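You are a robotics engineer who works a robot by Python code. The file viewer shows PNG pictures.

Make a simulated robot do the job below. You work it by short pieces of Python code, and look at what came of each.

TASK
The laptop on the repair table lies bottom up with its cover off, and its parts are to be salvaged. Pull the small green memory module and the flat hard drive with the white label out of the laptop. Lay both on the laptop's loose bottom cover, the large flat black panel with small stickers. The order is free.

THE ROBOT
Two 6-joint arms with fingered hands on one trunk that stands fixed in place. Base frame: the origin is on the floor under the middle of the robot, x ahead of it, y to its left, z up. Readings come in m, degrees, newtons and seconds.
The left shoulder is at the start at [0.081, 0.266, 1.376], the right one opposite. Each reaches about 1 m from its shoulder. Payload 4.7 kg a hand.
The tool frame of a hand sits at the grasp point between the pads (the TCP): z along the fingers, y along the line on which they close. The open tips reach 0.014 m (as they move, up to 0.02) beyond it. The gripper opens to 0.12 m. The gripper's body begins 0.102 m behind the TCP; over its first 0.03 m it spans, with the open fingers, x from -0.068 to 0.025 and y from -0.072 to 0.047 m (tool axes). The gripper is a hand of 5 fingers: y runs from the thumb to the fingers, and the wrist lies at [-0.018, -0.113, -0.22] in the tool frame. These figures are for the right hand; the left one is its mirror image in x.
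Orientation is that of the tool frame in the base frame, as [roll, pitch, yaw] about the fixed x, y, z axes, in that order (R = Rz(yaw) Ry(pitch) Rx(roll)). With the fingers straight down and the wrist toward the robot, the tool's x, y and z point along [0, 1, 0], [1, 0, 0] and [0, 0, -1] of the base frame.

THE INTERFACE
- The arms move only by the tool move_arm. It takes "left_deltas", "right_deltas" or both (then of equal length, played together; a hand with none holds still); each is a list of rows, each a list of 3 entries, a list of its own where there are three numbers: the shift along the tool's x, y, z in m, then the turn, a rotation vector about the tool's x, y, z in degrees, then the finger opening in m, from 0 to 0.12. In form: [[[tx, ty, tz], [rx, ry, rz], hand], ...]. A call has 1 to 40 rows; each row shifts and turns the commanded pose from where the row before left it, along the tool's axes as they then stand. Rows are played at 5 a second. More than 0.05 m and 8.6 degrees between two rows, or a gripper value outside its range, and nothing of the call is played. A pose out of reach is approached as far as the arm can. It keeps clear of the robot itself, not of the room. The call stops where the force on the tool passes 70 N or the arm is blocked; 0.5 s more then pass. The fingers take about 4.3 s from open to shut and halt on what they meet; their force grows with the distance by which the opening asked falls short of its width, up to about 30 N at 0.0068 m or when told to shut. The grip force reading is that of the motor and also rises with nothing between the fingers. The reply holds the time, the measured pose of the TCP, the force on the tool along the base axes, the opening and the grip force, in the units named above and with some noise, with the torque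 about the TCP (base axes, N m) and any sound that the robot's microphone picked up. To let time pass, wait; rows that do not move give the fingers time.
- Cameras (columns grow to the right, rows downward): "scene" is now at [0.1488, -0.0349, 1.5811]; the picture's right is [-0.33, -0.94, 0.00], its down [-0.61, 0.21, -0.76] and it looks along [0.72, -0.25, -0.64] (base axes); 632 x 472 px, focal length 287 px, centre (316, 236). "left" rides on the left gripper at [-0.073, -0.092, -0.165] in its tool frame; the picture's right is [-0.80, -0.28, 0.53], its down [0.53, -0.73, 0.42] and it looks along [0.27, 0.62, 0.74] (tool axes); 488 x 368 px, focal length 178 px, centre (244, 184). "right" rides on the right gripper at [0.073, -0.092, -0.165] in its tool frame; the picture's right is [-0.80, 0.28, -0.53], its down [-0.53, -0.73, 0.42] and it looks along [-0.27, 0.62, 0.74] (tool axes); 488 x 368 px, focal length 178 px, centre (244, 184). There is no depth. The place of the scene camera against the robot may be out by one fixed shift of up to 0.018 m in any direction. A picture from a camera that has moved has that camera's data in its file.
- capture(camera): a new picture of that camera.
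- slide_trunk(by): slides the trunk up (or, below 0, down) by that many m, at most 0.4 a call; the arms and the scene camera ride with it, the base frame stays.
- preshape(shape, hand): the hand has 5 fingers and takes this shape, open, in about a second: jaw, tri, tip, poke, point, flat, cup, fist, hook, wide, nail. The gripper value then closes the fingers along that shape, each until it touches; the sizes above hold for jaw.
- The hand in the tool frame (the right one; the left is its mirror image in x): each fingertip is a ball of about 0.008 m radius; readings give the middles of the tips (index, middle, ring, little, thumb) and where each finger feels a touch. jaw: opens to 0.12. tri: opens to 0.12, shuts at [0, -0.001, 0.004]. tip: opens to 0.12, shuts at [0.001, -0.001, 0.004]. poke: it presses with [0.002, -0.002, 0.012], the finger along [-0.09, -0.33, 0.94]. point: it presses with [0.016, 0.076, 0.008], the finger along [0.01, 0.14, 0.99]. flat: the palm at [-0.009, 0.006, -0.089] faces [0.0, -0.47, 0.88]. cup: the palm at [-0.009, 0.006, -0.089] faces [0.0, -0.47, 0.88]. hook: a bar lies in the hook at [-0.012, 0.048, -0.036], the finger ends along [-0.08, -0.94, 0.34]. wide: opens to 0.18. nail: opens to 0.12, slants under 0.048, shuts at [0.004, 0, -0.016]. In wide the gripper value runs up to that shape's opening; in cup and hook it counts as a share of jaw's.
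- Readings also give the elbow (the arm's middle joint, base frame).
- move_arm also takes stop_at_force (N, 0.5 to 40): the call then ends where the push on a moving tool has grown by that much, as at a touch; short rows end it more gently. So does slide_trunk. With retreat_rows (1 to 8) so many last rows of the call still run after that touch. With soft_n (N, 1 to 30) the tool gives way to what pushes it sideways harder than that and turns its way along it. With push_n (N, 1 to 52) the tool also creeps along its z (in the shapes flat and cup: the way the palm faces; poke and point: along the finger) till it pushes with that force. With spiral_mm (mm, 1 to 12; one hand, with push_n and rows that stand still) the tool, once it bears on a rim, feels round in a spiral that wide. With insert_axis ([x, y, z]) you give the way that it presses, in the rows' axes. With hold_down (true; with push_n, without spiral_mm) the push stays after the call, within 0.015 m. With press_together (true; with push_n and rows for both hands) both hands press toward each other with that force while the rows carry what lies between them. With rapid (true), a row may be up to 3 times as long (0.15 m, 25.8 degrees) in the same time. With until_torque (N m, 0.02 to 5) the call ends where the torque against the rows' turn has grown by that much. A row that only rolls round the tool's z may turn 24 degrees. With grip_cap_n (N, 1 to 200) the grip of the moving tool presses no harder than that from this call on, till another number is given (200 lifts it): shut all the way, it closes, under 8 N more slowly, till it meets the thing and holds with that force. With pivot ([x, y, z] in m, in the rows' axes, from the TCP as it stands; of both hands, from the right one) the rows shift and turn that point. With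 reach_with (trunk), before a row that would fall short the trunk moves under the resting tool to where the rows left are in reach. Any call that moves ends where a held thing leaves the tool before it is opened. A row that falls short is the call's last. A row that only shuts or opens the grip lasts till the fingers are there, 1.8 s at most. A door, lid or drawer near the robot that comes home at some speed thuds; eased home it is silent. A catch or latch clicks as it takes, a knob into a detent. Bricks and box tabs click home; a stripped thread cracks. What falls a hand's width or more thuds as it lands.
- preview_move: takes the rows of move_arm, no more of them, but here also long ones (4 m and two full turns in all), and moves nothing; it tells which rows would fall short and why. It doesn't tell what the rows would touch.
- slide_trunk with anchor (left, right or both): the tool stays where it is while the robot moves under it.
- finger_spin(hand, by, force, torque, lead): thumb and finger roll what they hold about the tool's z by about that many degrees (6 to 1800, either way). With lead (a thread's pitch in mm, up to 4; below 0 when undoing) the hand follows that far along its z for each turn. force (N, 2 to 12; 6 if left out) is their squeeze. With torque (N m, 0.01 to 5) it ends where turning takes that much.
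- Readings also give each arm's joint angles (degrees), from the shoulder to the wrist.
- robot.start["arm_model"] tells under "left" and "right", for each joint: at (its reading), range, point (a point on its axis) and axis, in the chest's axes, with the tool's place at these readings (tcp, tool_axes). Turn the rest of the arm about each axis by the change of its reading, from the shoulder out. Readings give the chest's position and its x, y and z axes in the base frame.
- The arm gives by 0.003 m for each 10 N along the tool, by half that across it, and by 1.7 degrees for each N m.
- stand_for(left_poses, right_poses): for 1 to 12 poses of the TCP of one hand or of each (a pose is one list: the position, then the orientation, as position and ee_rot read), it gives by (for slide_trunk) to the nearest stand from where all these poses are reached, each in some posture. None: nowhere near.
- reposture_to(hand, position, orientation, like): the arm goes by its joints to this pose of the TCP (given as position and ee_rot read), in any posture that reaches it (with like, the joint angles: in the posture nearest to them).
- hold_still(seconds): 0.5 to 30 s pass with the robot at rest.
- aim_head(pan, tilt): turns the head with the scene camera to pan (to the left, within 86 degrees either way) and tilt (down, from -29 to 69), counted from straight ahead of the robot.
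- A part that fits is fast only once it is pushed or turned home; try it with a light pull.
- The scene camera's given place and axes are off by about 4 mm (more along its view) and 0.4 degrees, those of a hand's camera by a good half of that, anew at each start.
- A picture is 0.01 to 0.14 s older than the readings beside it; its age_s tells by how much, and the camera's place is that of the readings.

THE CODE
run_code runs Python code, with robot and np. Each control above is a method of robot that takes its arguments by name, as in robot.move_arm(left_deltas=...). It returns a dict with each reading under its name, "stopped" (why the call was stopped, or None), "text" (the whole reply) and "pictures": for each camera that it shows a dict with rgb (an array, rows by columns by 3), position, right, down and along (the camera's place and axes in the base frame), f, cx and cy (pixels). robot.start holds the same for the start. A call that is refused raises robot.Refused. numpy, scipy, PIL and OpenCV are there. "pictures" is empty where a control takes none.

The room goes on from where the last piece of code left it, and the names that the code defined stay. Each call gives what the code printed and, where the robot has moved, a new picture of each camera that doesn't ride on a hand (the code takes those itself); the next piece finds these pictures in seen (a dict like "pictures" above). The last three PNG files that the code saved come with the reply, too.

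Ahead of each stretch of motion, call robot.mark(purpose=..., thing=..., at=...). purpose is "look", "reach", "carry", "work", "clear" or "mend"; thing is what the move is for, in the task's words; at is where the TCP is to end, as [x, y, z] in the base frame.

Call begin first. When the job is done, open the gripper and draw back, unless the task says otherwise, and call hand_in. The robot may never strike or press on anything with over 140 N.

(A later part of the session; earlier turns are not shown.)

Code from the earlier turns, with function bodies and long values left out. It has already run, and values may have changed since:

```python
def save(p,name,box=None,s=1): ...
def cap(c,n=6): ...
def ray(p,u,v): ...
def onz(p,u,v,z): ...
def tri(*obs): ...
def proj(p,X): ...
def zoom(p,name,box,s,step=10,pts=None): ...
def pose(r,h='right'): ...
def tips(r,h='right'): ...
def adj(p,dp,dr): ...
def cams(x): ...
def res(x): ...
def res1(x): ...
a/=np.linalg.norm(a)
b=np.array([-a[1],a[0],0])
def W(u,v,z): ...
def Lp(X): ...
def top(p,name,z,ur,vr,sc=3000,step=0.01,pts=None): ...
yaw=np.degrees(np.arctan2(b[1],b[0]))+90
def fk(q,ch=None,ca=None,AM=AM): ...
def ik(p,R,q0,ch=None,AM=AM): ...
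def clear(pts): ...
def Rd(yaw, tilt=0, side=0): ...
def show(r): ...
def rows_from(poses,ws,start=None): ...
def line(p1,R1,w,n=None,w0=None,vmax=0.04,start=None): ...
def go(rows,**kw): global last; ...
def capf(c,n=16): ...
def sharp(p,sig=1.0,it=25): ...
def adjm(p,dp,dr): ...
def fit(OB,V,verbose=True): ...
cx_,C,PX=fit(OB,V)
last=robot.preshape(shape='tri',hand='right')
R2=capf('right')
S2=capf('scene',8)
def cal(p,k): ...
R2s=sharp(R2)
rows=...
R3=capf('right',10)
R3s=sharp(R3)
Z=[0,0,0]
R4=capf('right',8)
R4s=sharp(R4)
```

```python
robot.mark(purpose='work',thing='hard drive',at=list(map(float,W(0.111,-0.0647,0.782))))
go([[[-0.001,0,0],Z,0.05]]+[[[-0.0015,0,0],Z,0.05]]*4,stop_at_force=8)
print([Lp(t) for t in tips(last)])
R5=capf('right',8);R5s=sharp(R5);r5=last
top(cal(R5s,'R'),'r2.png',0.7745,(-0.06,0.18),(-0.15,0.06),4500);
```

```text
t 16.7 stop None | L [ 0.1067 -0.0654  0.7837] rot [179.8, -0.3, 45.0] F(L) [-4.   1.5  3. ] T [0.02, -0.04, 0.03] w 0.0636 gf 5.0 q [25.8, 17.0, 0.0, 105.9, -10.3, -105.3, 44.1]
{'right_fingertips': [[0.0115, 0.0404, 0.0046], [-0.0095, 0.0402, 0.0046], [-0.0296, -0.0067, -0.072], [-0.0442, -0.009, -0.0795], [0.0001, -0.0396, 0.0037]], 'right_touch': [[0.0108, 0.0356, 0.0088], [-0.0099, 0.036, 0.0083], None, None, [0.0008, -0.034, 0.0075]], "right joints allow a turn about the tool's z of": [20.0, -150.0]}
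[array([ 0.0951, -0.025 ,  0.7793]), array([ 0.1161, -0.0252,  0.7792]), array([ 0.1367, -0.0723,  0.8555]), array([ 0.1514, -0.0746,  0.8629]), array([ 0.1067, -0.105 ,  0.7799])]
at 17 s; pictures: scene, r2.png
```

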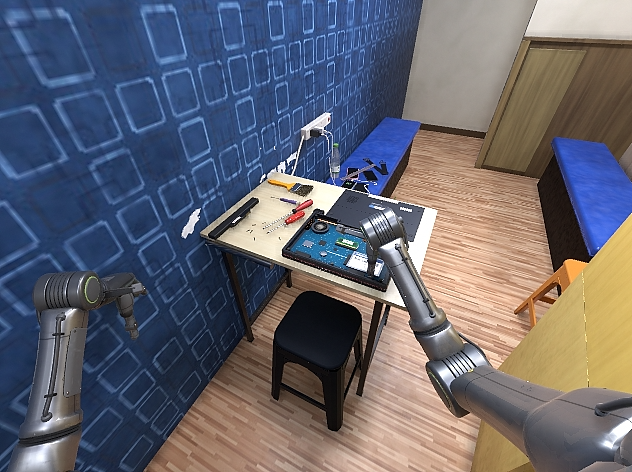

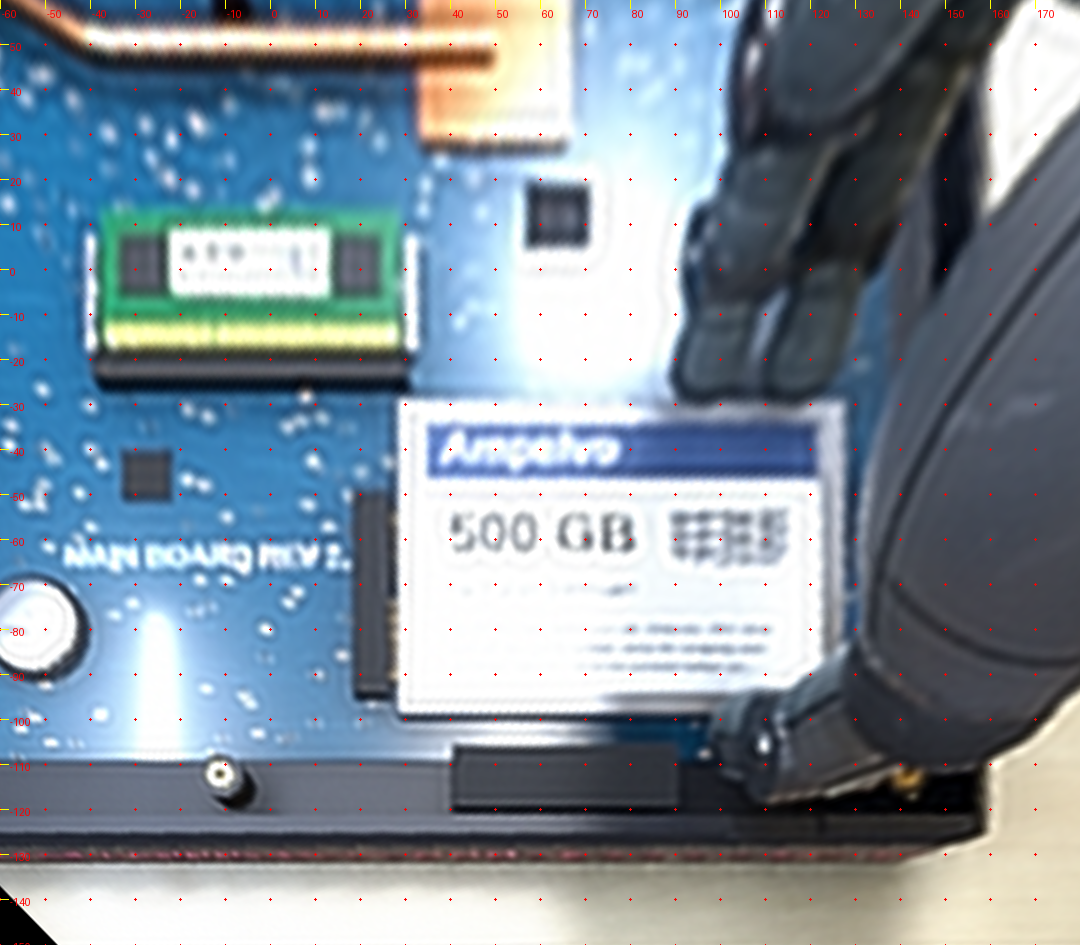

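```python
robot.mark(purpose='mend',thing='hard drive',at=list(map(float,W(0.103,-0.0647,0.780))))
go([[[0.003,0,0],Z,0.074],[[0.002,0,0],[0.4,0,0],0.074],[[0.002,0,0],[0.4,0,0],0.074]])
go([[Z,Z,0.074]]*4,push_n=6)
print([Lp(t) for t in tips(last)])
```

```text
t 18.0 stop None | L [ 0.1031 -0.0651  0.7819] rot [-179.5, 0.2, 45.0] F(L) [ 0.4  0.3 -0.1] T [0.0, -0.04, -0.03] w 0.074 gf 0.1 q [26.6, 16.7, 0.0, 104.8, -10.5, -105.8, 43.9]
{'right_fingertips': [[0.0105, 0.0485, 0.0052], [-0.0105, 0.046, 0.003], [-0.0296, -0.0067, -0.072], [-0.0442, -0.009, -0.0795], [0.0003, -0.0448, 0.0033]], "right joints allow a turn about the tool's z of": [20.0, -150.0]}
t 18.9 stop None | L [ 0.103  -0.0656  0.7817] rot [179.9, 0.2, 44.9] F(L) [0.7 0.6 6. ] T [-0.3, -0.16, -0.01] w 0.072 gf 0.1 q [26.4, 16.4, 0.0, 104.7, -11.3, -105.0, 43.8]
{'right_mean force': [-0.02, -0.5, 3.76], 'right_fingertips': [[0.0108, 0.0451, 0.0041], [-0.0103, 0.0449, 0.005], [-0.03, -0.0074, -0.0663], [-0.0436, -0.0089, -0.0747], [0.0004, -0.0464, 0.0028]], 'right_touch': [None, [-0.0141, 0.0447, 0.0136], None, None, None], "right joints allow a turn about the tool's z of": [20.0, -150.0]}
[array([ 0.0922, -0.0206,  0.7776]), array([ 0.1133, -0.0207,  0.7768]), array([ 0.1327, -0.0731,  0.8481]), array([ 0.1463, -0.0746,  0.8565]), array([ 0.1026, -0.112 ,  0.7788])]
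at 19 s; pictures: scene
```

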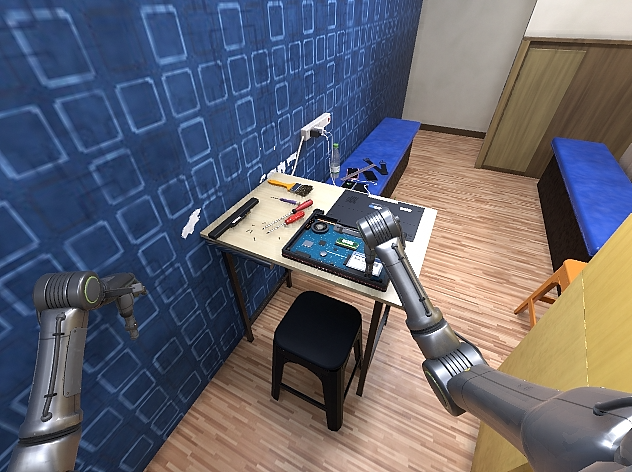

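```python
go([[Z,[-0.6,0,0],0.074]]*4+[[Z,Z,0.074]]*2,push_n=4,pivot=[-0.014,0.045,0.0136])
print([Lp(t) for t in tips(last)])
def touches(r):
    p,R=pose(r);return [None if t is None else Lp(p+R@np.array(t)) for t in r.get('right_touch',[])]
print(touches(last))
```

```text
t 20.8 stop None | L [ 0.1018 -0.065   0.7795] rot [178.5, 0.1, 44.8] F(L) [-0.   0.3  5.7] T [0.13, 0.16, 0.05] w 0.0765 gf 1.0 q [25.8, 15.5, 0.0, 105.5, -13.1, -104.1, 43.4]
{'right_mean force': [0.15, -0.38, 4.59], 'right_fingertips': [[0.0106, 0.0464, 0.0052], [-0.0103, 0.046, 0.0044], [-0.03, -0.0074, -0.0663], [-0.0427, -0.0103, -0.0741], [0.0, -0.0465, 0.004]], 'right_touch': [None, [-0.0145, 0.046, 0.0154], None, None, [0.0035, -0.0511, 0.0145]], "right joints allow a turn about the tool's z of": [30.0, -150.0]}
[array([ 0.0912, -0.0185,  0.7755]), array([ 0.1121, -0.0189,  0.7763]), array([ 0.1316, -0.0742,  0.8456]), array([ 0.1443, -0.0773,  0.8534]), array([ 0.1017, -0.1114,  0.7743])]
[None, array([ 0.1163, -0.0186,  0.7653]), None, None, array([ 0.0982, -0.1157,  0.7637])]
at 21 s; pictures: scene
```

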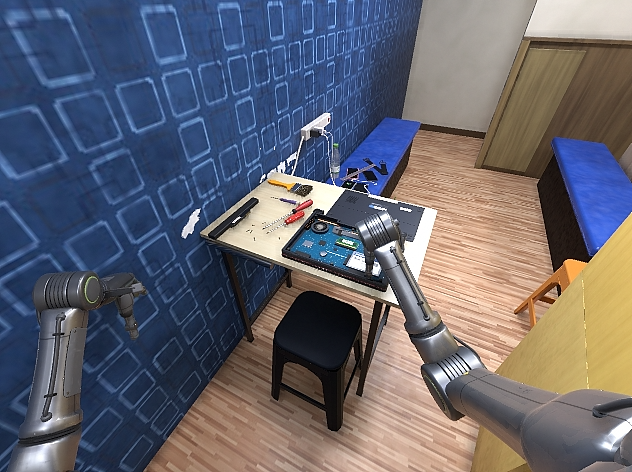

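```python
go([[[0,0,-0.0008],Z,0.068],[Z,Z,0.058],[Z,Z,0.05],[Z,Z,0.05],[Z,Z,0.05]],grip_cap_n=20)
print([Lp(t) for t in tips(last)]);print(touches(last))
R6=capf('right',8);R6s=sharp(R6);r6=last
top(cal(R6s,'R'),'r2.png',0.7745,(-0.06,0.18),(-0.15,0.06),4500);
```

```text
t 22.8 stop None | L [ 0.1035 -0.0652  0.7828] rot [178.0, 0.1, 45.0] F(L) [-0.6  1.1  3.6] T [-0.06, -0.04, -0.01] w 0.064 gf 4.9 q [25.7, 15.4, 0.0, 105.6, -13.5, -104.0, 43.2]
{'right_mean force': [-0.57, 0.48, 3.79], 'right_fingertips': [[0.0098, 0.041, 0.0047], [-0.0109, 0.0405, 0.0049], [-0.0294, -0.0064, -0.0732], [-0.043, -0.0078, -0.0818], [0.0004, -0.041, 0.0044]], 'right_touch': [[0.01, 0.0346, 0.0077], [-0.0109, 0.0363, 0.0073], None, None, [0.0001, -0.035, 0.0065]], "right joints allow a turn about the tool's z of": [30.0, -150.0]}
[array([ 0.0936, -0.0241,  0.7795]), array([ 0.1143, -0.0246,  0.7793]), array([ 0.1328, -0.0741,  0.8558]), array([ 0.1464, -0.0758,  0.8644]), array([ 0.1033, -0.106 ,  0.777 ])]
[array([ 0.0935, -0.0304,  0.7763]), array([ 0.1144, -0.0287,  0.7768]), None, None, array([ 0.1035, -0.1   ,  0.7751])]
at 23 s; pictures: scene, r2.png
```

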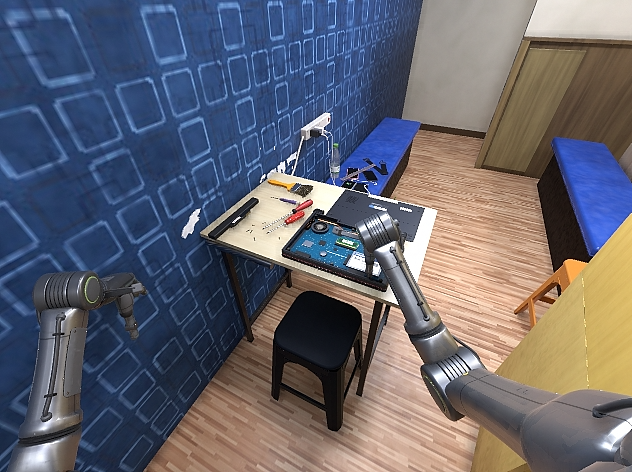

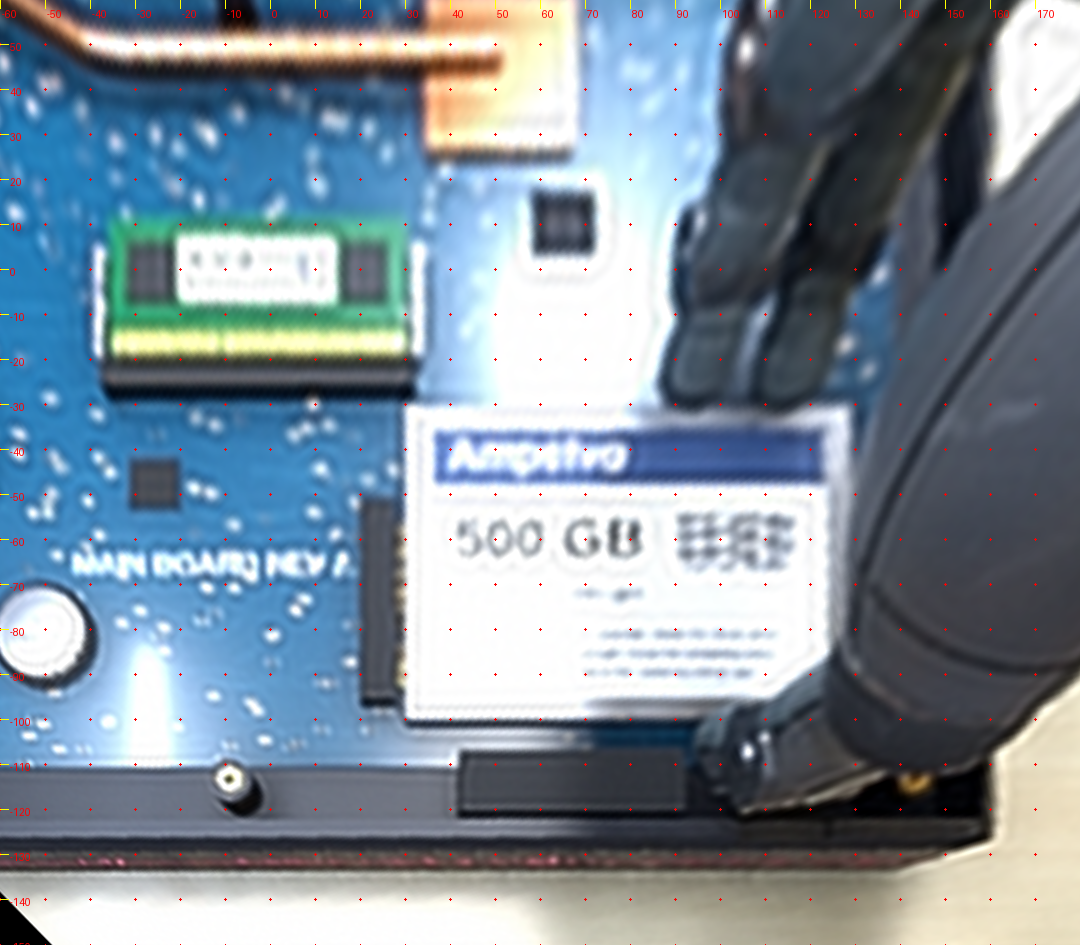

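```python
robot.mark(purpose='work',thing='hard drive',at=list(map(float,W(0.110,-0.065,0.783))))
go([[[-0.0005,0,-0.001],Z,0.05],[[-0.001,0,-0.0007],Z,0.05],[[-0.001,0,0],Z,0.05],[[-0.001,0,0],Z,0.05],[Z,Z,0.05],[Z,Z,0.05],[Z,Z,0.05]],stop_at_force=8)
print(touches(last))
R7=capf('right',8);R7s=sharp(R7);r7=last
top(cal(R7s,'R'),'r2.png',0.7745,(-0.06,0.18),(-0.15,0.06),4500);
print([robot.capture(camera='right')['pictures']['right']['position'] for _ in range(3)])
```

```text
t 24.3 stop None | L [ 0.1047 -0.0654  0.7829] rot [178.1, 0.1, 45.0] F(L) [-3.6  0.6  2. ] T [-0.06, -0.07, 0.03] w 0.0637 gf 5.5 q [25.6, 15.6, 0.0, 106.0, -13.2, -104.2, 43.3]
{'right_mean force': [3.15, 1.73, 1.89], 'right_fingertips': [[0.0114, 0.0422, 0.0055], [-0.0096, 0.041, 0.005], [-0.0304, -0.0073, -0.0705], [-0.0437, -0.0089, -0.0781], [0.0013, -0.0411, 0.004]], 'right_touch': [[0.0115, 0.0359, 0.009], [-0.0101, 0.0366, 0.009], None, None, [0.0018, -0.0343, 0.0074]], "right joints allow a turn about the tool's z of": [30.0, -150.0]}
[array([ 0.0931, -0.0292,  0.7751]), array([ 0.1147, -0.0285,  0.7751]), None, None, array([ 0.103 , -0.0994,  0.7744])]
[array([ 0.6439, -0.2616,  0.9444]), array([ 0.6439, -0.2616,  0.9444]), array([ 0.6439, -0.2616,  0.9444])]
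at 24 s; pictures: scene, r2.png
```

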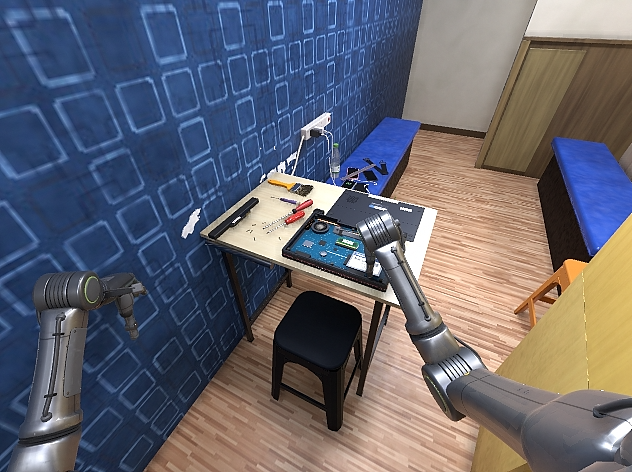

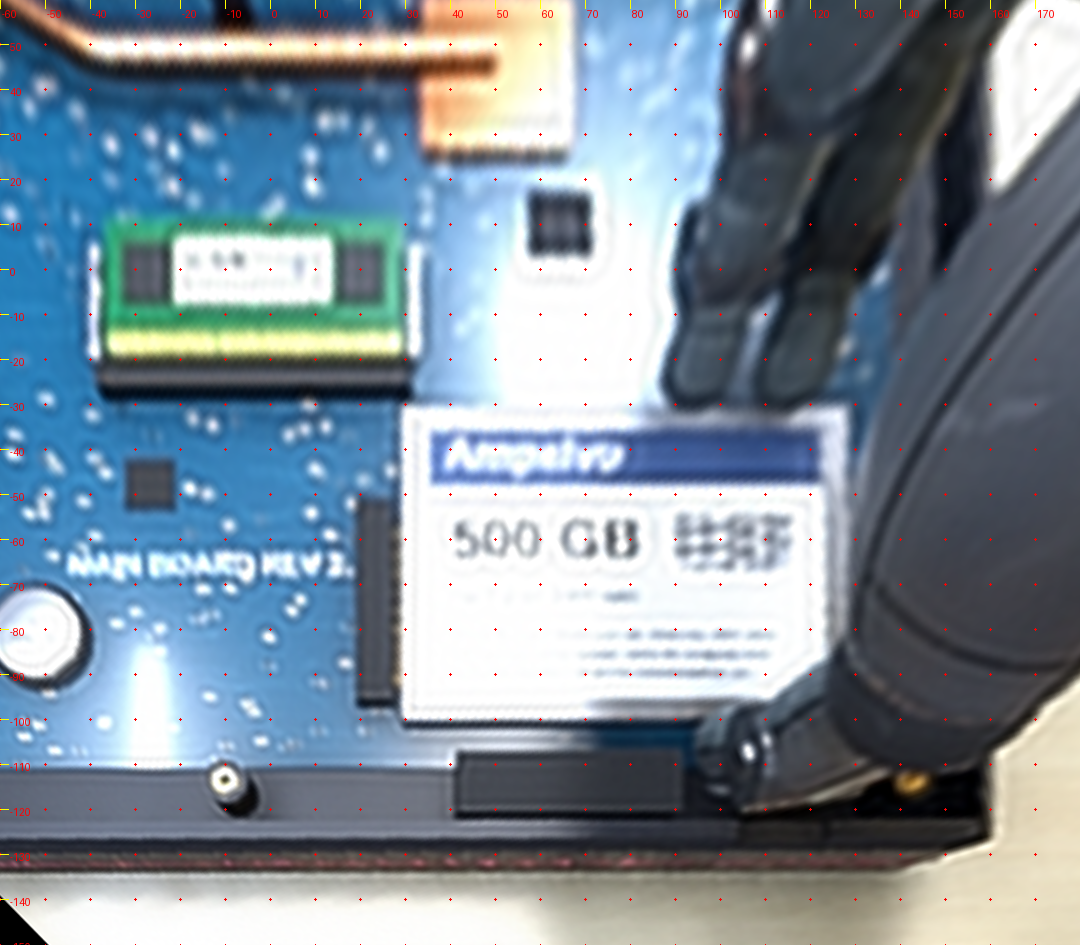

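```python
def mf(r):
    f=np.array(r.get('right_mean force',r['right_ft_force']));return np.round([f@a,f@b,f[2]],2)
robot.mark(purpose='work',thing='hard drive',at=list(map(float,W(0.104,-0.065,0.79))))
go([[[0.0015,0,-0.0005],Z,0.05],[[0.0015,0,-0.001],Z,0.05],[[0,0,-0.001],Z,0.05],[[0,0,-0.001],Z,0.05],[[0,0,-0.001],Z,0.05],[Z,Z,0.05],[Z,Z,0.05],[Z,Z,0.05]],stop_at_force=10)
print(touches(last),mf(last))
R8=capf('right',8);R8s=sharp(R8);r8=last
top(cal(R8s,'R'),'r2.png',0.7745,(-0.06,0.18),(-0.15,0.06),4500);
```

```text
t 26.6 stop None | L [ 0.103  -0.0657  0.7871] rot [178.7, 0.2, 44.8] F(L) [0.2 1.2 5.6] T [0.09, 0.1, 0.01] w 0.0525 gf 10.8 q [26.2, 15.8, 0.0, 106.0, -13.0, -105.2, 43.2]
{'right_mean force': [0.61, -0.53, 4.19], 'right_fingertips': [[0.01, 0.0344, 0.0043], [-0.011, 0.038, 0.005], [-0.029, -0.0077, -0.0718], [-0.0422, -0.0084, -0.0794], [-0.0002, -0.0323, 0.0029]], 'right_touch': [[0.0157, 0.0362, 0.0137], [-0.0072, 0.0365, 0.0143], None, None, [-0.0027, -0.0326, 0.0122]], "right joints allow a turn about the tool's z of": [20.0, -150.0]}
[array([ 0.0874, -0.0292,  0.7742]), array([ 0.1103, -0.0289,  0.7737]), None, None, array([ 0.1058, -0.098 ,  0.7742])] [-0.06  0.81  4.19]
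at 27 s; pictures: scene, r2.png
```

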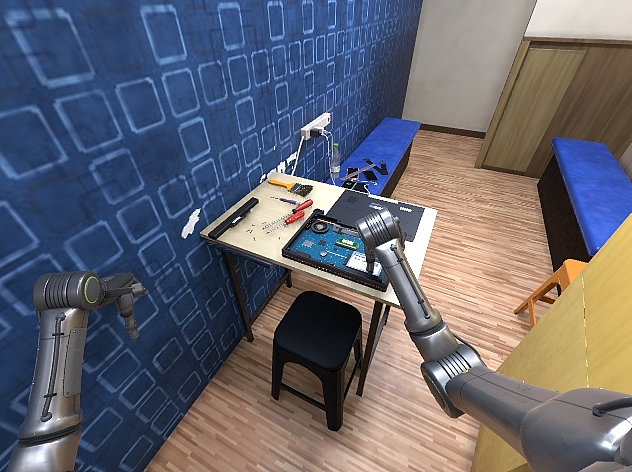

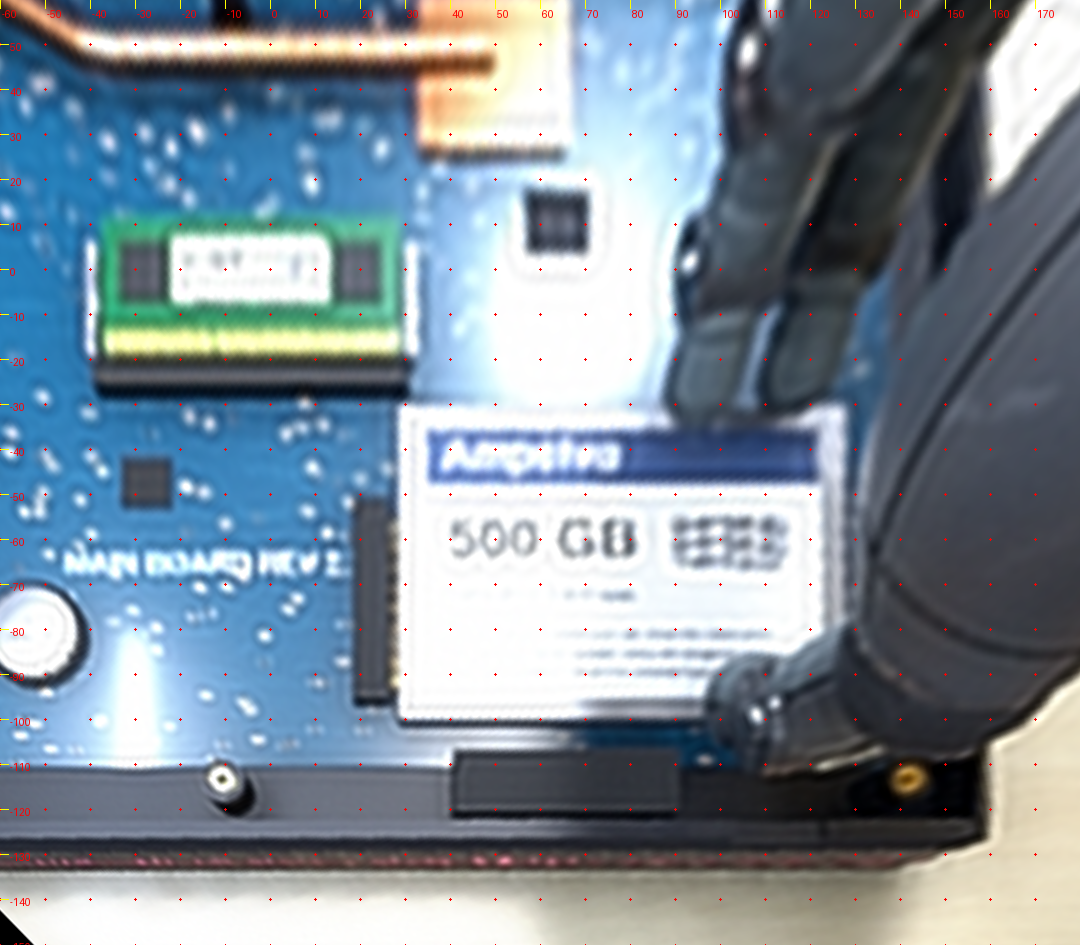

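```python
robot.mark(purpose='mend',thing='hard drive',at=list(map(float,W(0.103,-0.0647,0.780))))
go([[Z,Z,0.076],[[0,0.0003,0.002],[0,-0.5,0],0.076],[[0,0,0.002],[0,-0.5,0],0.076],[[0,0,0.0015],Z,0.076],[[0,0,0.001],Z,0.076],[[0,0,0.001],Z,0.076],[[0,0,0.001],Z,0.076],[[0,0,0.001],Z,0.076],[Z,Z,0.076],[Z,Z,0.076]],stop_at_force=14)
print([Lp(t) for t in tips(last)]);print(touches(last),mf(last))
R9=capf('right',8);R9s=sharp(R9);r9=last
top(cal(R9s,'R'),'r2.png',0.7745,(-0.06,0.18),(-0.15,0.06),4500);
```

```text
t 30.3 stop None | L [ 0.1038 -0.0656  0.781 ] rot [178.8, 1.2, 44.8] F(L) [-1.1  1.3  8.6] T [0.41, 0.28, 0.0] w 0.0767 gf 0.2 q [26.1, 15.3, 0.0, 104.9, -13.8, -104.7, 42.6]
{'right_mean force': [0.51, -0.4, 8.97], 'right_fingertips': [[0.0097, 0.0458, 0.0054], [-0.0097, 0.0479, 0.0049], [-0.0289, -0.0085, -0.0657], [-0.0431, -0.0102, -0.073], [0.0002, -0.0472, 0.0029]], 'right_touch': [None, None, None, None, [0.0043, -0.053, 0.0137]], "right joints allow a turn about the tool's z of": [30.0, -150.0]}
[array([ 0.0942, -0.0197,  0.7764]), array([ 0.1136, -0.0176,  0.7773]), array([ 0.1313, -0.0755,  0.8471]), array([ 0.1453, -0.0773,  0.8547]), array([ 0.1036, -0.1127,  0.7771])]
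[None, None, None, None, array([ 0.0997, -0.1183,  0.7661])] [-0.08  0.64  8.97]
at 30 s; pictures: scene, r2.png
```

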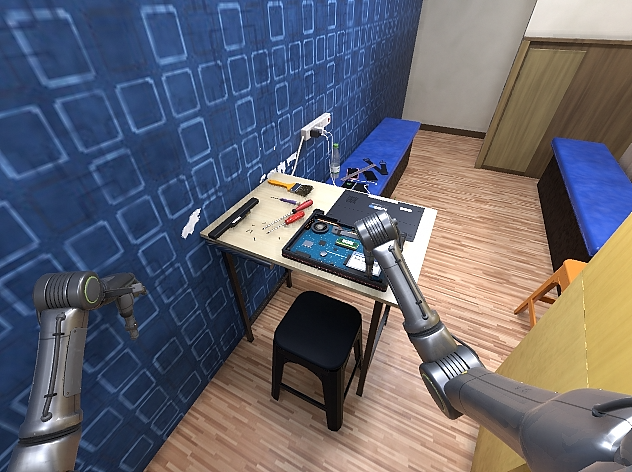

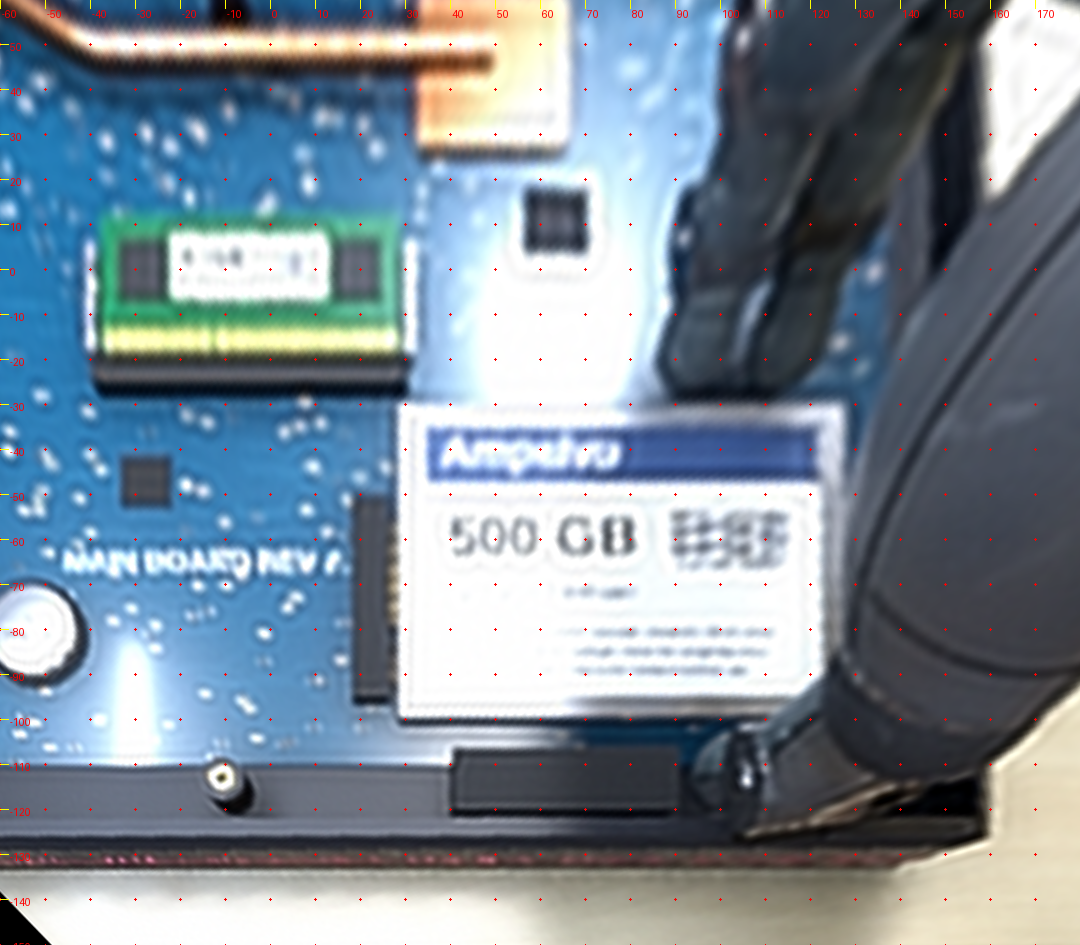

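```python
go([[Z,[0.5,0,0],0.076],[Z,[0.4,0,0],0.076],[Z,Z,0.068],[Z,Z,0.06],[Z,Z,0.056],[Z,Z,0.056],[Z,Z,0.056]],pivot=[0,-0.052,0.014],grip_cap_n=20)
print([Lp(t) for t in tips(last)]);print(touches(last),mf(last))
R10=capf('right',8);R10s=sharp(R10);r10=last
top(cal(R10s,'R'),'r2.png',0.7745,(-0.06,0.18),(-0.15,0.06),4500);
```

```text
t 32.0 stop None | L [ 0.1025 -0.0646  0.7816] rot [178.9, 0.9, 44.9] F(L) [ 1.   1.1 12.1] T [-0.08, -0.13, -0.06] w 0.0623 gf 19.9 q [26.2, 15.4, 0.0, 104.7, -13.5, -104.6, 42.8]
{'right_mean force': [-0.72, -0.63, 11.28], 'right_fingertips': [[0.0102, 0.0409, 0.0055], [-0.0109, 0.0413, 0.0037], [-0.029, -0.0071, -0.0749], [-0.043, -0.0074, -0.0816], [-0.0001, -0.0413, 0.0026]], 'right_touch': [[0.0125, 0.0382, 0.0086], [-0.0098, 0.0352, 0.0072], None, None, [-0.0005, -0.035, 0.0054]], "right joints allow a turn about the tool's z of": [30.0, -150.0]}
[array([ 0.0923, -0.0236,  0.7767]), array([ 0.1134, -0.0232,  0.7789]), array([ 0.1303, -0.0731,  0.8568]), array([ 0.1442, -0.0735,  0.8637]), array([ 0.1027, -0.1058,  0.7782])]
[array([ 0.0901, -0.0262,  0.7735]), array([ 0.1124, -0.0293,  0.7752]), None, None, array([ 0.1031, -0.0995,  0.7755])] [ 0.95 -0.06 11.28]
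at 32 s; pictures: scene, r2.png
```

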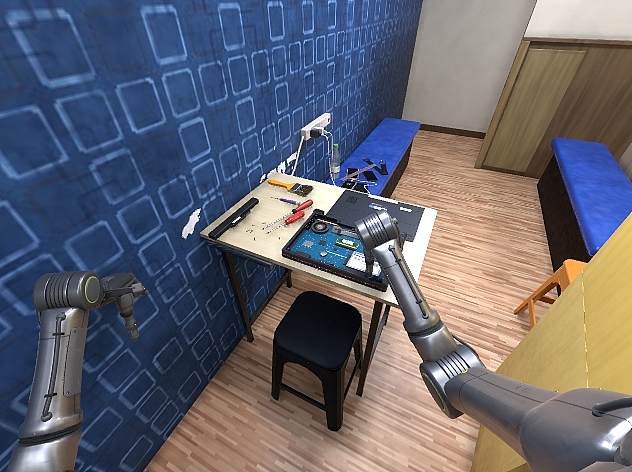

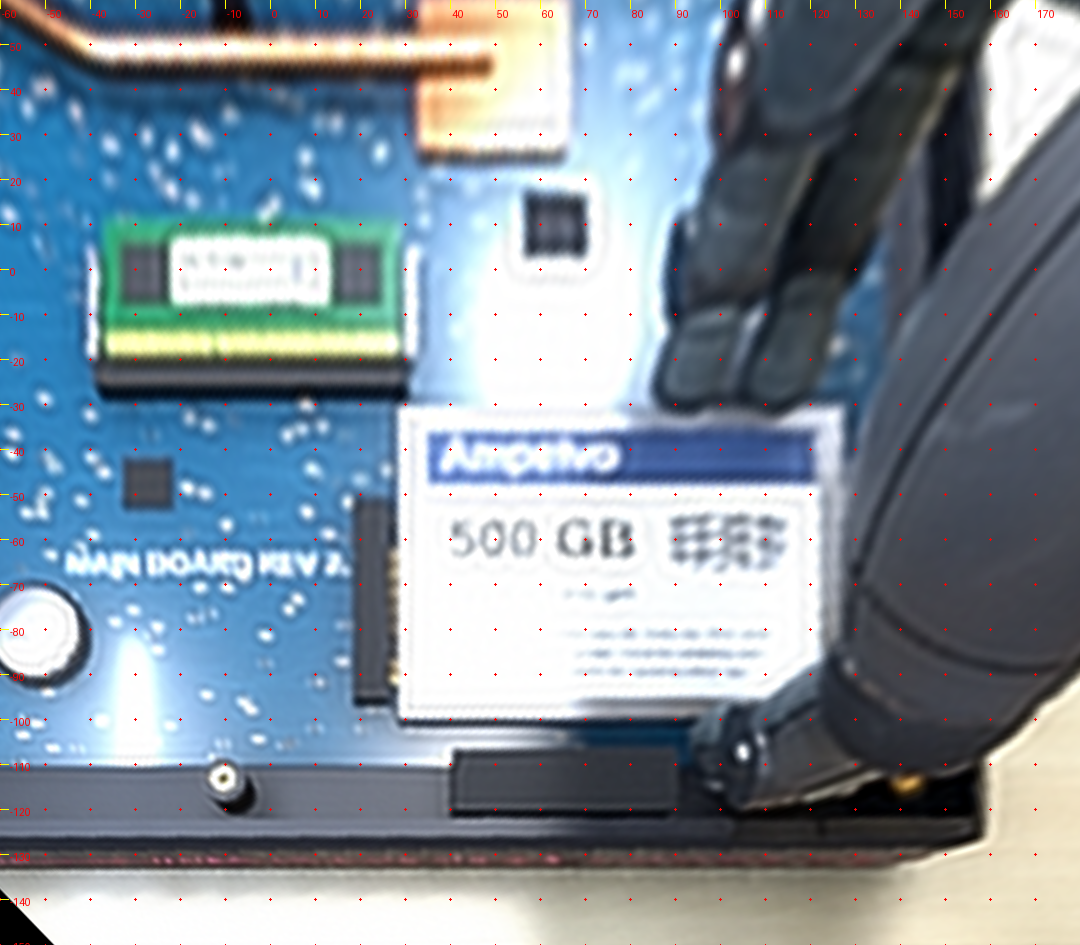

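```python
robot.mark(purpose='work',thing='hard drive',at=list(map(float,W(0.110,-0.065,0.782))))
w=0.056
go([[[-0.001,0,-0.0008],Z,w],[[-0.0015,0,-0.0007],Z,w]]+[[[-0.0015,0,0],Z,w]]*4+[[Z,Z,w]]*2,stop_at_force=12)
print([Lp(t) for t in tips(last)]);print(touches(last),mf(last))
R11=capf('right',8);R11s=sharp(R11);r11=last
top(cal(R11s,'R'),'r2.png',0.7745,(-0.06,0.18),(-0.15,0.06),4500);
```

```text
t 34.0 stop None | L [ 0.1091 -0.0649  0.7808] rot [178.8, 0.9, 45.2] F(L) [-6.9  0.8  7.5] T [-0.03, -0.14, 0.08] w 0.0626 gf 11.9 q [25.5, 16.2, 0.0, 105.8, -12.5, -104.8, 42.8]
{'right_mean force': [5.24, 4.49, 7.7], 'right_fingertips': [[0.0112, 0.0408, 0.0054], [-0.0109, 0.0413, 0.0037], [-0.0295, -0.0064, -0.0757], [-0.0422, -0.0073, -0.0822], [0.0008, -0.0408, 0.0036]], 'right_touch': [[0.0117, 0.0361, 0.0081], [-0.0097, 0.0358, 0.0068], None, None, [0.0012, -0.035, 0.0063]], "right joints allow a turn about the tool's z of": [20.0, -150.0]}
[array([ 0.0977, -0.0241,  0.7761]), array([ 0.1198, -0.0235,  0.7781]), array([ 0.1374, -0.0727,  0.8568]), array([ 0.15  , -0.0737,  0.8635]), array([ 0.1086, -0.1056,  0.7763])]
[array([ 0.0973, -0.0287,  0.7733]), array([ 0.1186, -0.0289,  0.7749]), None, None, array([ 0.1082, -0.0998,  0.7738])] [-6.88  0.51  7.7 ]
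at 34 s; pictures: scene, r2.png
```

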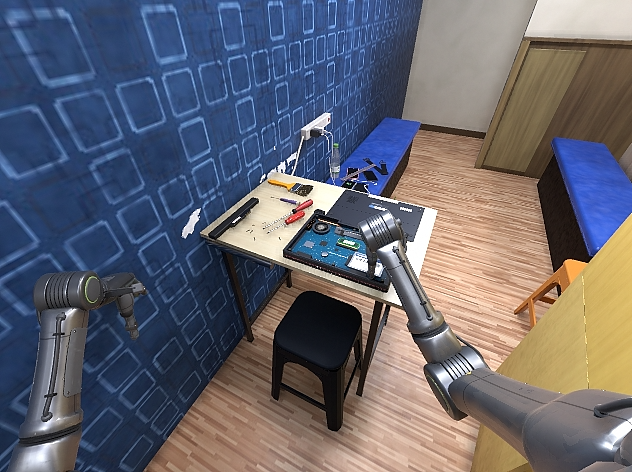

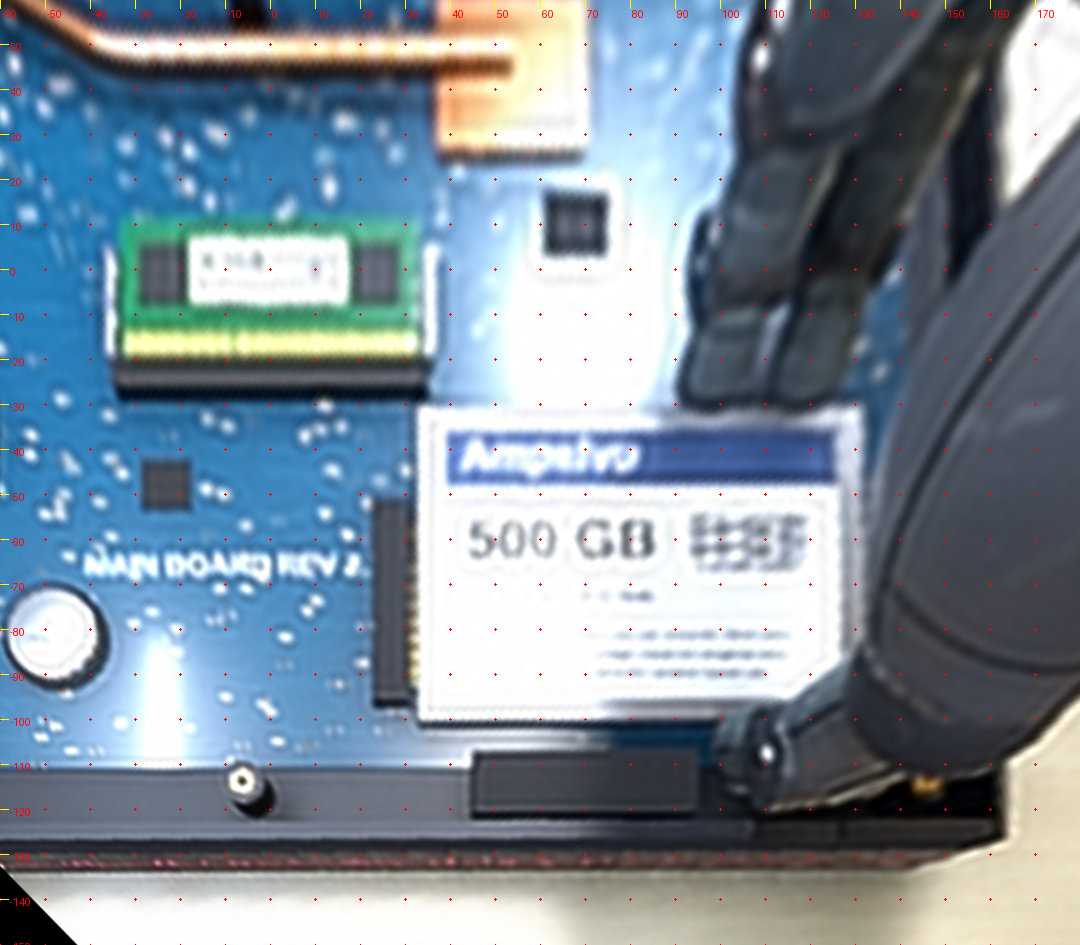

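```python
robot.mark(purpose='work',thing='hard drive',at=list(map(float,W(0.108,-0.065,0.79))))
go([[[0.002,0,-0.001],Z,w],[[0.001,0,-0.0015],Z,w],[[0,0,-0.0015],Z,w]])
print([Lp(t) for t in tips(last)]);print(touches(last),mf(last))
R12=capf('right',8);R12s=sharp(R12);r12=last
top(cal(R12s,'R'),'r2.png',0.7745,(-0.06,0.18),(-0.15,0.06),4500);
```

```text
t 34.8 stop None | L [ 0.1086 -0.0639  0.7816] rot [179.2, 1.0, 45.0] F(L) [-3.7 -0.4  3.5] T [-0.03, -0.06, -0.02] w 0.0626 gf 11.7 q [25.8, 16.1, 0.0, 105.5, -12.6, -105.2, 42.7]
{'right_fingertips': [[0.0112, 0.0408, 0.0054], [-0.0109, 0.0413, 0.0037], [-0.0286, -0.0066, -0.0746], [-0.0428, -0.0088, -0.0806], [-0.0001, -0.0408, 0.0036]], 'right_touch': [[0.0112, 0.0354, 0.0068], [-0.0101, 0.0351, 0.0069], None, None, [0.0007, -0.0354, 0.0062]], "right joints allow a turn about the tool's z of": [20.0, -150.0]}
[array([ 0.0973, -0.023 ,  0.7766]), array([ 0.1194, -0.0225,  0.7787]), array([ 0.1359, -0.0714,  0.8566]), array([ 0.15  , -0.0737,  0.8628]), array([ 0.1088, -0.1046,  0.7774])]
[array([ 0.0974, -0.0284,  0.7751]), array([ 0.1187, -0.0287,  0.7754]), None, None, array([ 0.1081, -0.0992,  0.7749])] [-3.68 -0.43  3.5 ]
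at 35 s; pictures: scene, r2.png
```

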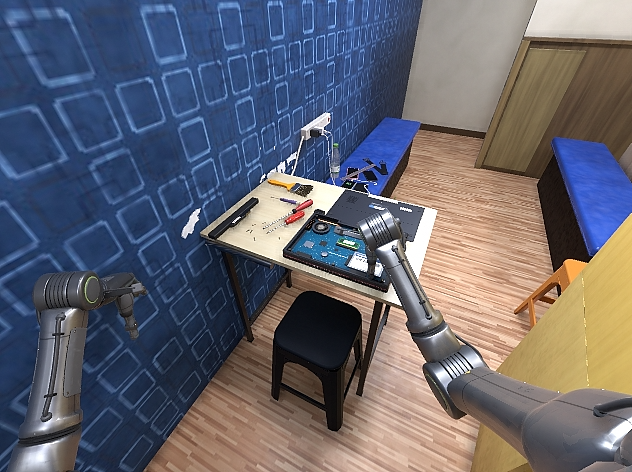

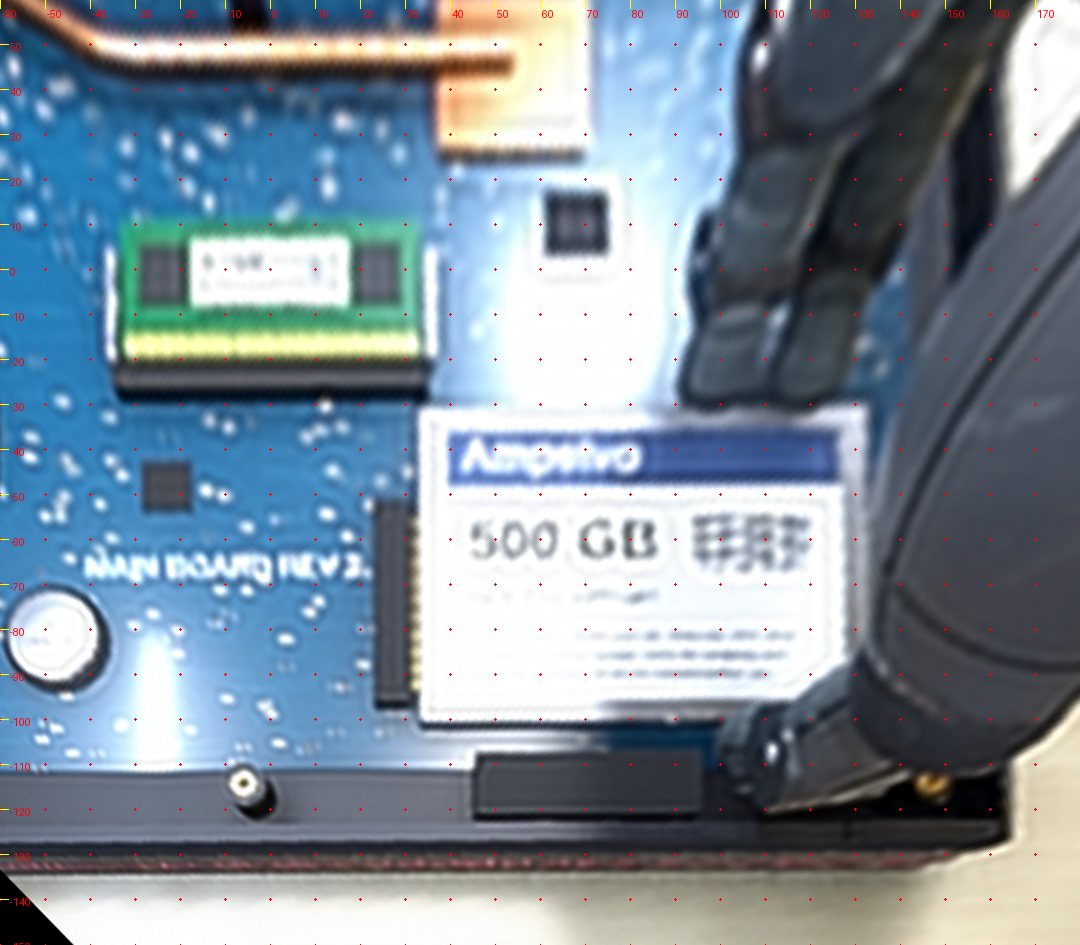

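```python
r=robot.capture(camera='right');print(r.keys())
if 'right_ft_force' in r:
    last=r;show(r);print(touches(r))
```

```text
dict_keys(['stopped', 'text', 'taken', 'pictures'])
at 35 s; pictures: none, as the robot has not moved
```

```python
go([[[0.0005,0,-0.001],Z,w],[[0,0,-0.001],Z,w],[Z,Z,w],[Z,Z,w]])
print([Lp(t) for t in tips(last)]);print(touches(last),mf(last))
R13=capf('right',8);R13s=sharp(R13);r13=last
top(cal(R13s,'R'),'r2.png',0.7745,(-0.06,0.18),(-0.15,0.06),4500);
```

```text
t 35.7 stop None | L [ 0.109  -0.0649  0.7839] rot [179.2, 1.3, 44.8] F(L) [-1.5 -0.4  2.3] T [0.0, -0.02, -0.05] w 0.0617 gf 5.3 q [26.1, 16.3, 0.0, 105.6, -12.5, -105.8, 42.7]
{'right_mean force': [1.1, 1.23, 2.26], 'right_fingertips': [[0.011, 0.0387, 0.0052], [-0.01, 0.0391, 0.0045], [-0.03, -0.0074, -0.0725], [-0.0434, -0.0082, -0.078], [-0.0002, -0.0403, 0.0039]], 'right_touch': [[0.011, 0.0359, 0.0099], [-0.0098, 0.0345, 0.0098], None, None, [0.0001, -0.035, 0.0091]], "right joints allow a turn about the tool's z of": [20.0, -150.0]}
[array([ 0.0981, -0.0261,  0.779 ]), array([ 0.1191, -0.0257,  0.7802]), array([ 0.1373, -0.0733,  0.857 ]), array([ 0.1506, -0.0742,  0.8627]), array([ 0.1092, -0.1051,  0.7794])]
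[array([ 0.0982, -0.0288,  0.7743]), array([ 0.119 , -0.0302,  0.7748]), None, None, array([ 0.1091, -0.0997,  0.7743])] [-1.65 -0.1   2.26]
at 36 s; pictures: scene, r2.png
```

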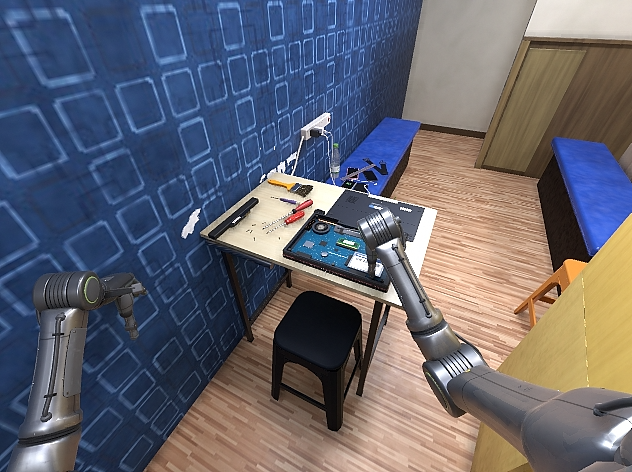

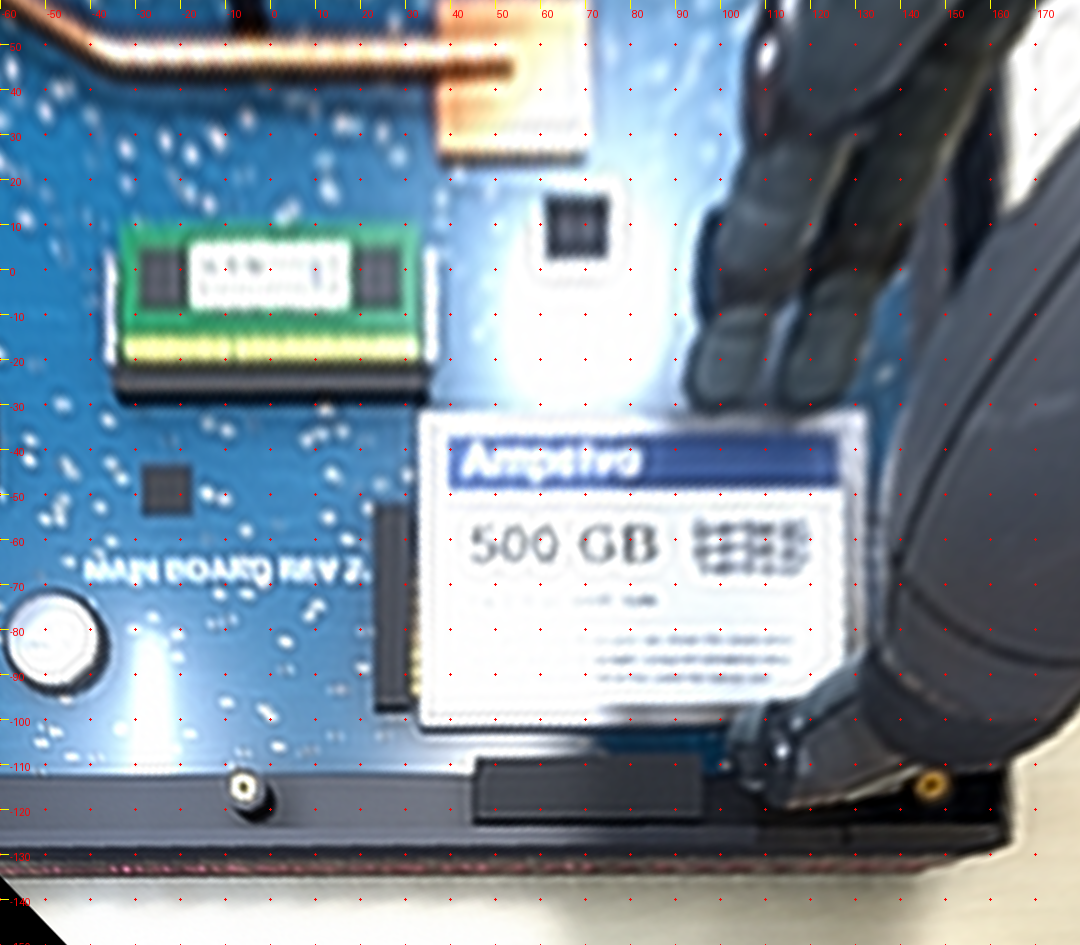

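```python
robot.mark(purpose='mend',thing='hard drive',at=list(map(float,W(0.106,-0.065,0.780))))
o=0.074
go([[Z,Z,o],[[0.002,0,0.001],[-0.25,0.2,0],o],[[0.002,0,0.001],[-0.25,0.2,0],o],[[0,0,0.002],Z,o],[[0,0,0.002],Z,o],[[0,0,0.0015],Z,o],[[0,0,0.001],Z,o],[Z,Z,o],[Z,Z,o],[Z,Z,o]],stop_at_force=20)
print([Lp(t) for t in tips(last)]);print(touches(last),mf(last))
def cop(r):
    T=np.array(r['right_torque']);F=r['right_ft_force'][2];return np.round([-(T@b)/F,(T@a)/F],3)
print(cop(last))
```

```text
t 38.8 stop None | L [ 0.1042 -0.0639  0.78  ] rot [178.7, 0.7, 45.1] F(L) [ 1.4 -1.6 11.1] T [0.11, 0.0, 0.11] w 0.0735 gf 0.0 q [25.8, 15.6, 0.0, 105.1, -13.2, -104.3, 42.8]
{'right_mean force': [-1.68, 0.0, 11.54], 'right_fingertips': [[0.0095, 0.0449, 0.005], [-0.011, 0.0452, 0.0042], [-0.03, -0.0089, -0.0661], [-0.0432, -0.0097, -0.0737], [-0.0008, -0.0472, 0.0033]], 'right_touch': [[0.0157, 0.0478, 0.0147], [-0.0101, 0.0441, 0.0139], None, None, [0.0027, -0.0519, 0.0127]], "right joints allow a turn about the tool's z of": [30.0, -150.0]}
[array([ 0.0946, -0.019 ,  0.7759]), array([ 0.1151, -0.0186,  0.777 ]), array([ 0.1335, -0.0742,  0.8462]), array([ 0.1466, -0.0751,  0.854 ]), array([ 0.1053, -0.1111,  0.7756])]
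[array([ 0.0885, -0.0159,  0.7662]), array([ 0.1143, -0.0195,  0.7672]), None, None, array([ 0.1019, -0.1156,  0.7661])] [ 1.19 -1.19 11.54]
[-0.007 -0.007]
at 39 s; pictures: scene
```

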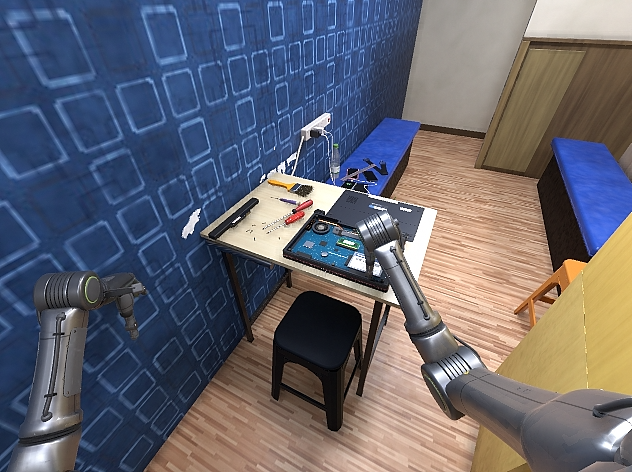

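```python
go([[[-0.0008,0,0.001],Z,0.066],[Z,Z,0.05],[Z,Z,0.05],[Z,Z,0.05]],grip_cap_n=30)
print([Lp(t) for t in tips(last)]);print(touches(last),mf(last),cop(last))
```

```text
t 40.4 stop None | L [ 0.1041 -0.0635  0.7802] rot [178.5, 0.6, 45.0] F(L) [ 0.6 -1.1 13.5] T [0.13, 0.12, 0.01] w 0.0622 gf 11.6 q [25.8, 15.6, 0.0, 105.1, -13.2, -104.2, 43.0]
{'right_mean force': [-1.25, 1.52, 14.12], 'right_fingertips': [[0.0096, 0.0408, 0.0046], [-0.0095, 0.0401, 0.0043], [-0.0298, -0.006, -0.0751], [-0.0446, -0.0075, -0.0807], [-0.0006, -0.0419, 0.0021]], 'right_touch': [[0.0098, 0.0349, 0.0075], [-0.0102, 0.0351, 0.0074], None, None, [0.001, -0.0378, 0.0069]], "right joints allow a turn about the tool's z of": [30.0, -150.0]}
[array([ 0.0944, -0.0226,  0.7766]), array([ 0.1135, -0.0233,  0.7771]), array([ 0.1331, -0.0714,  0.8554]), array([ 0.1479, -0.073 ,  0.8611]), array([ 0.1048, -0.1054,  0.777 ])]
[array([ 0.0943, -0.0285,  0.7735]), array([ 0.1143, -0.0282,  0.7738]), None, None, array([ 0.1033, -0.1011,  0.7723])] [-0.19 -1.96 14.12] [-0.    -0.013]
at 40 s; pictures: scene
```

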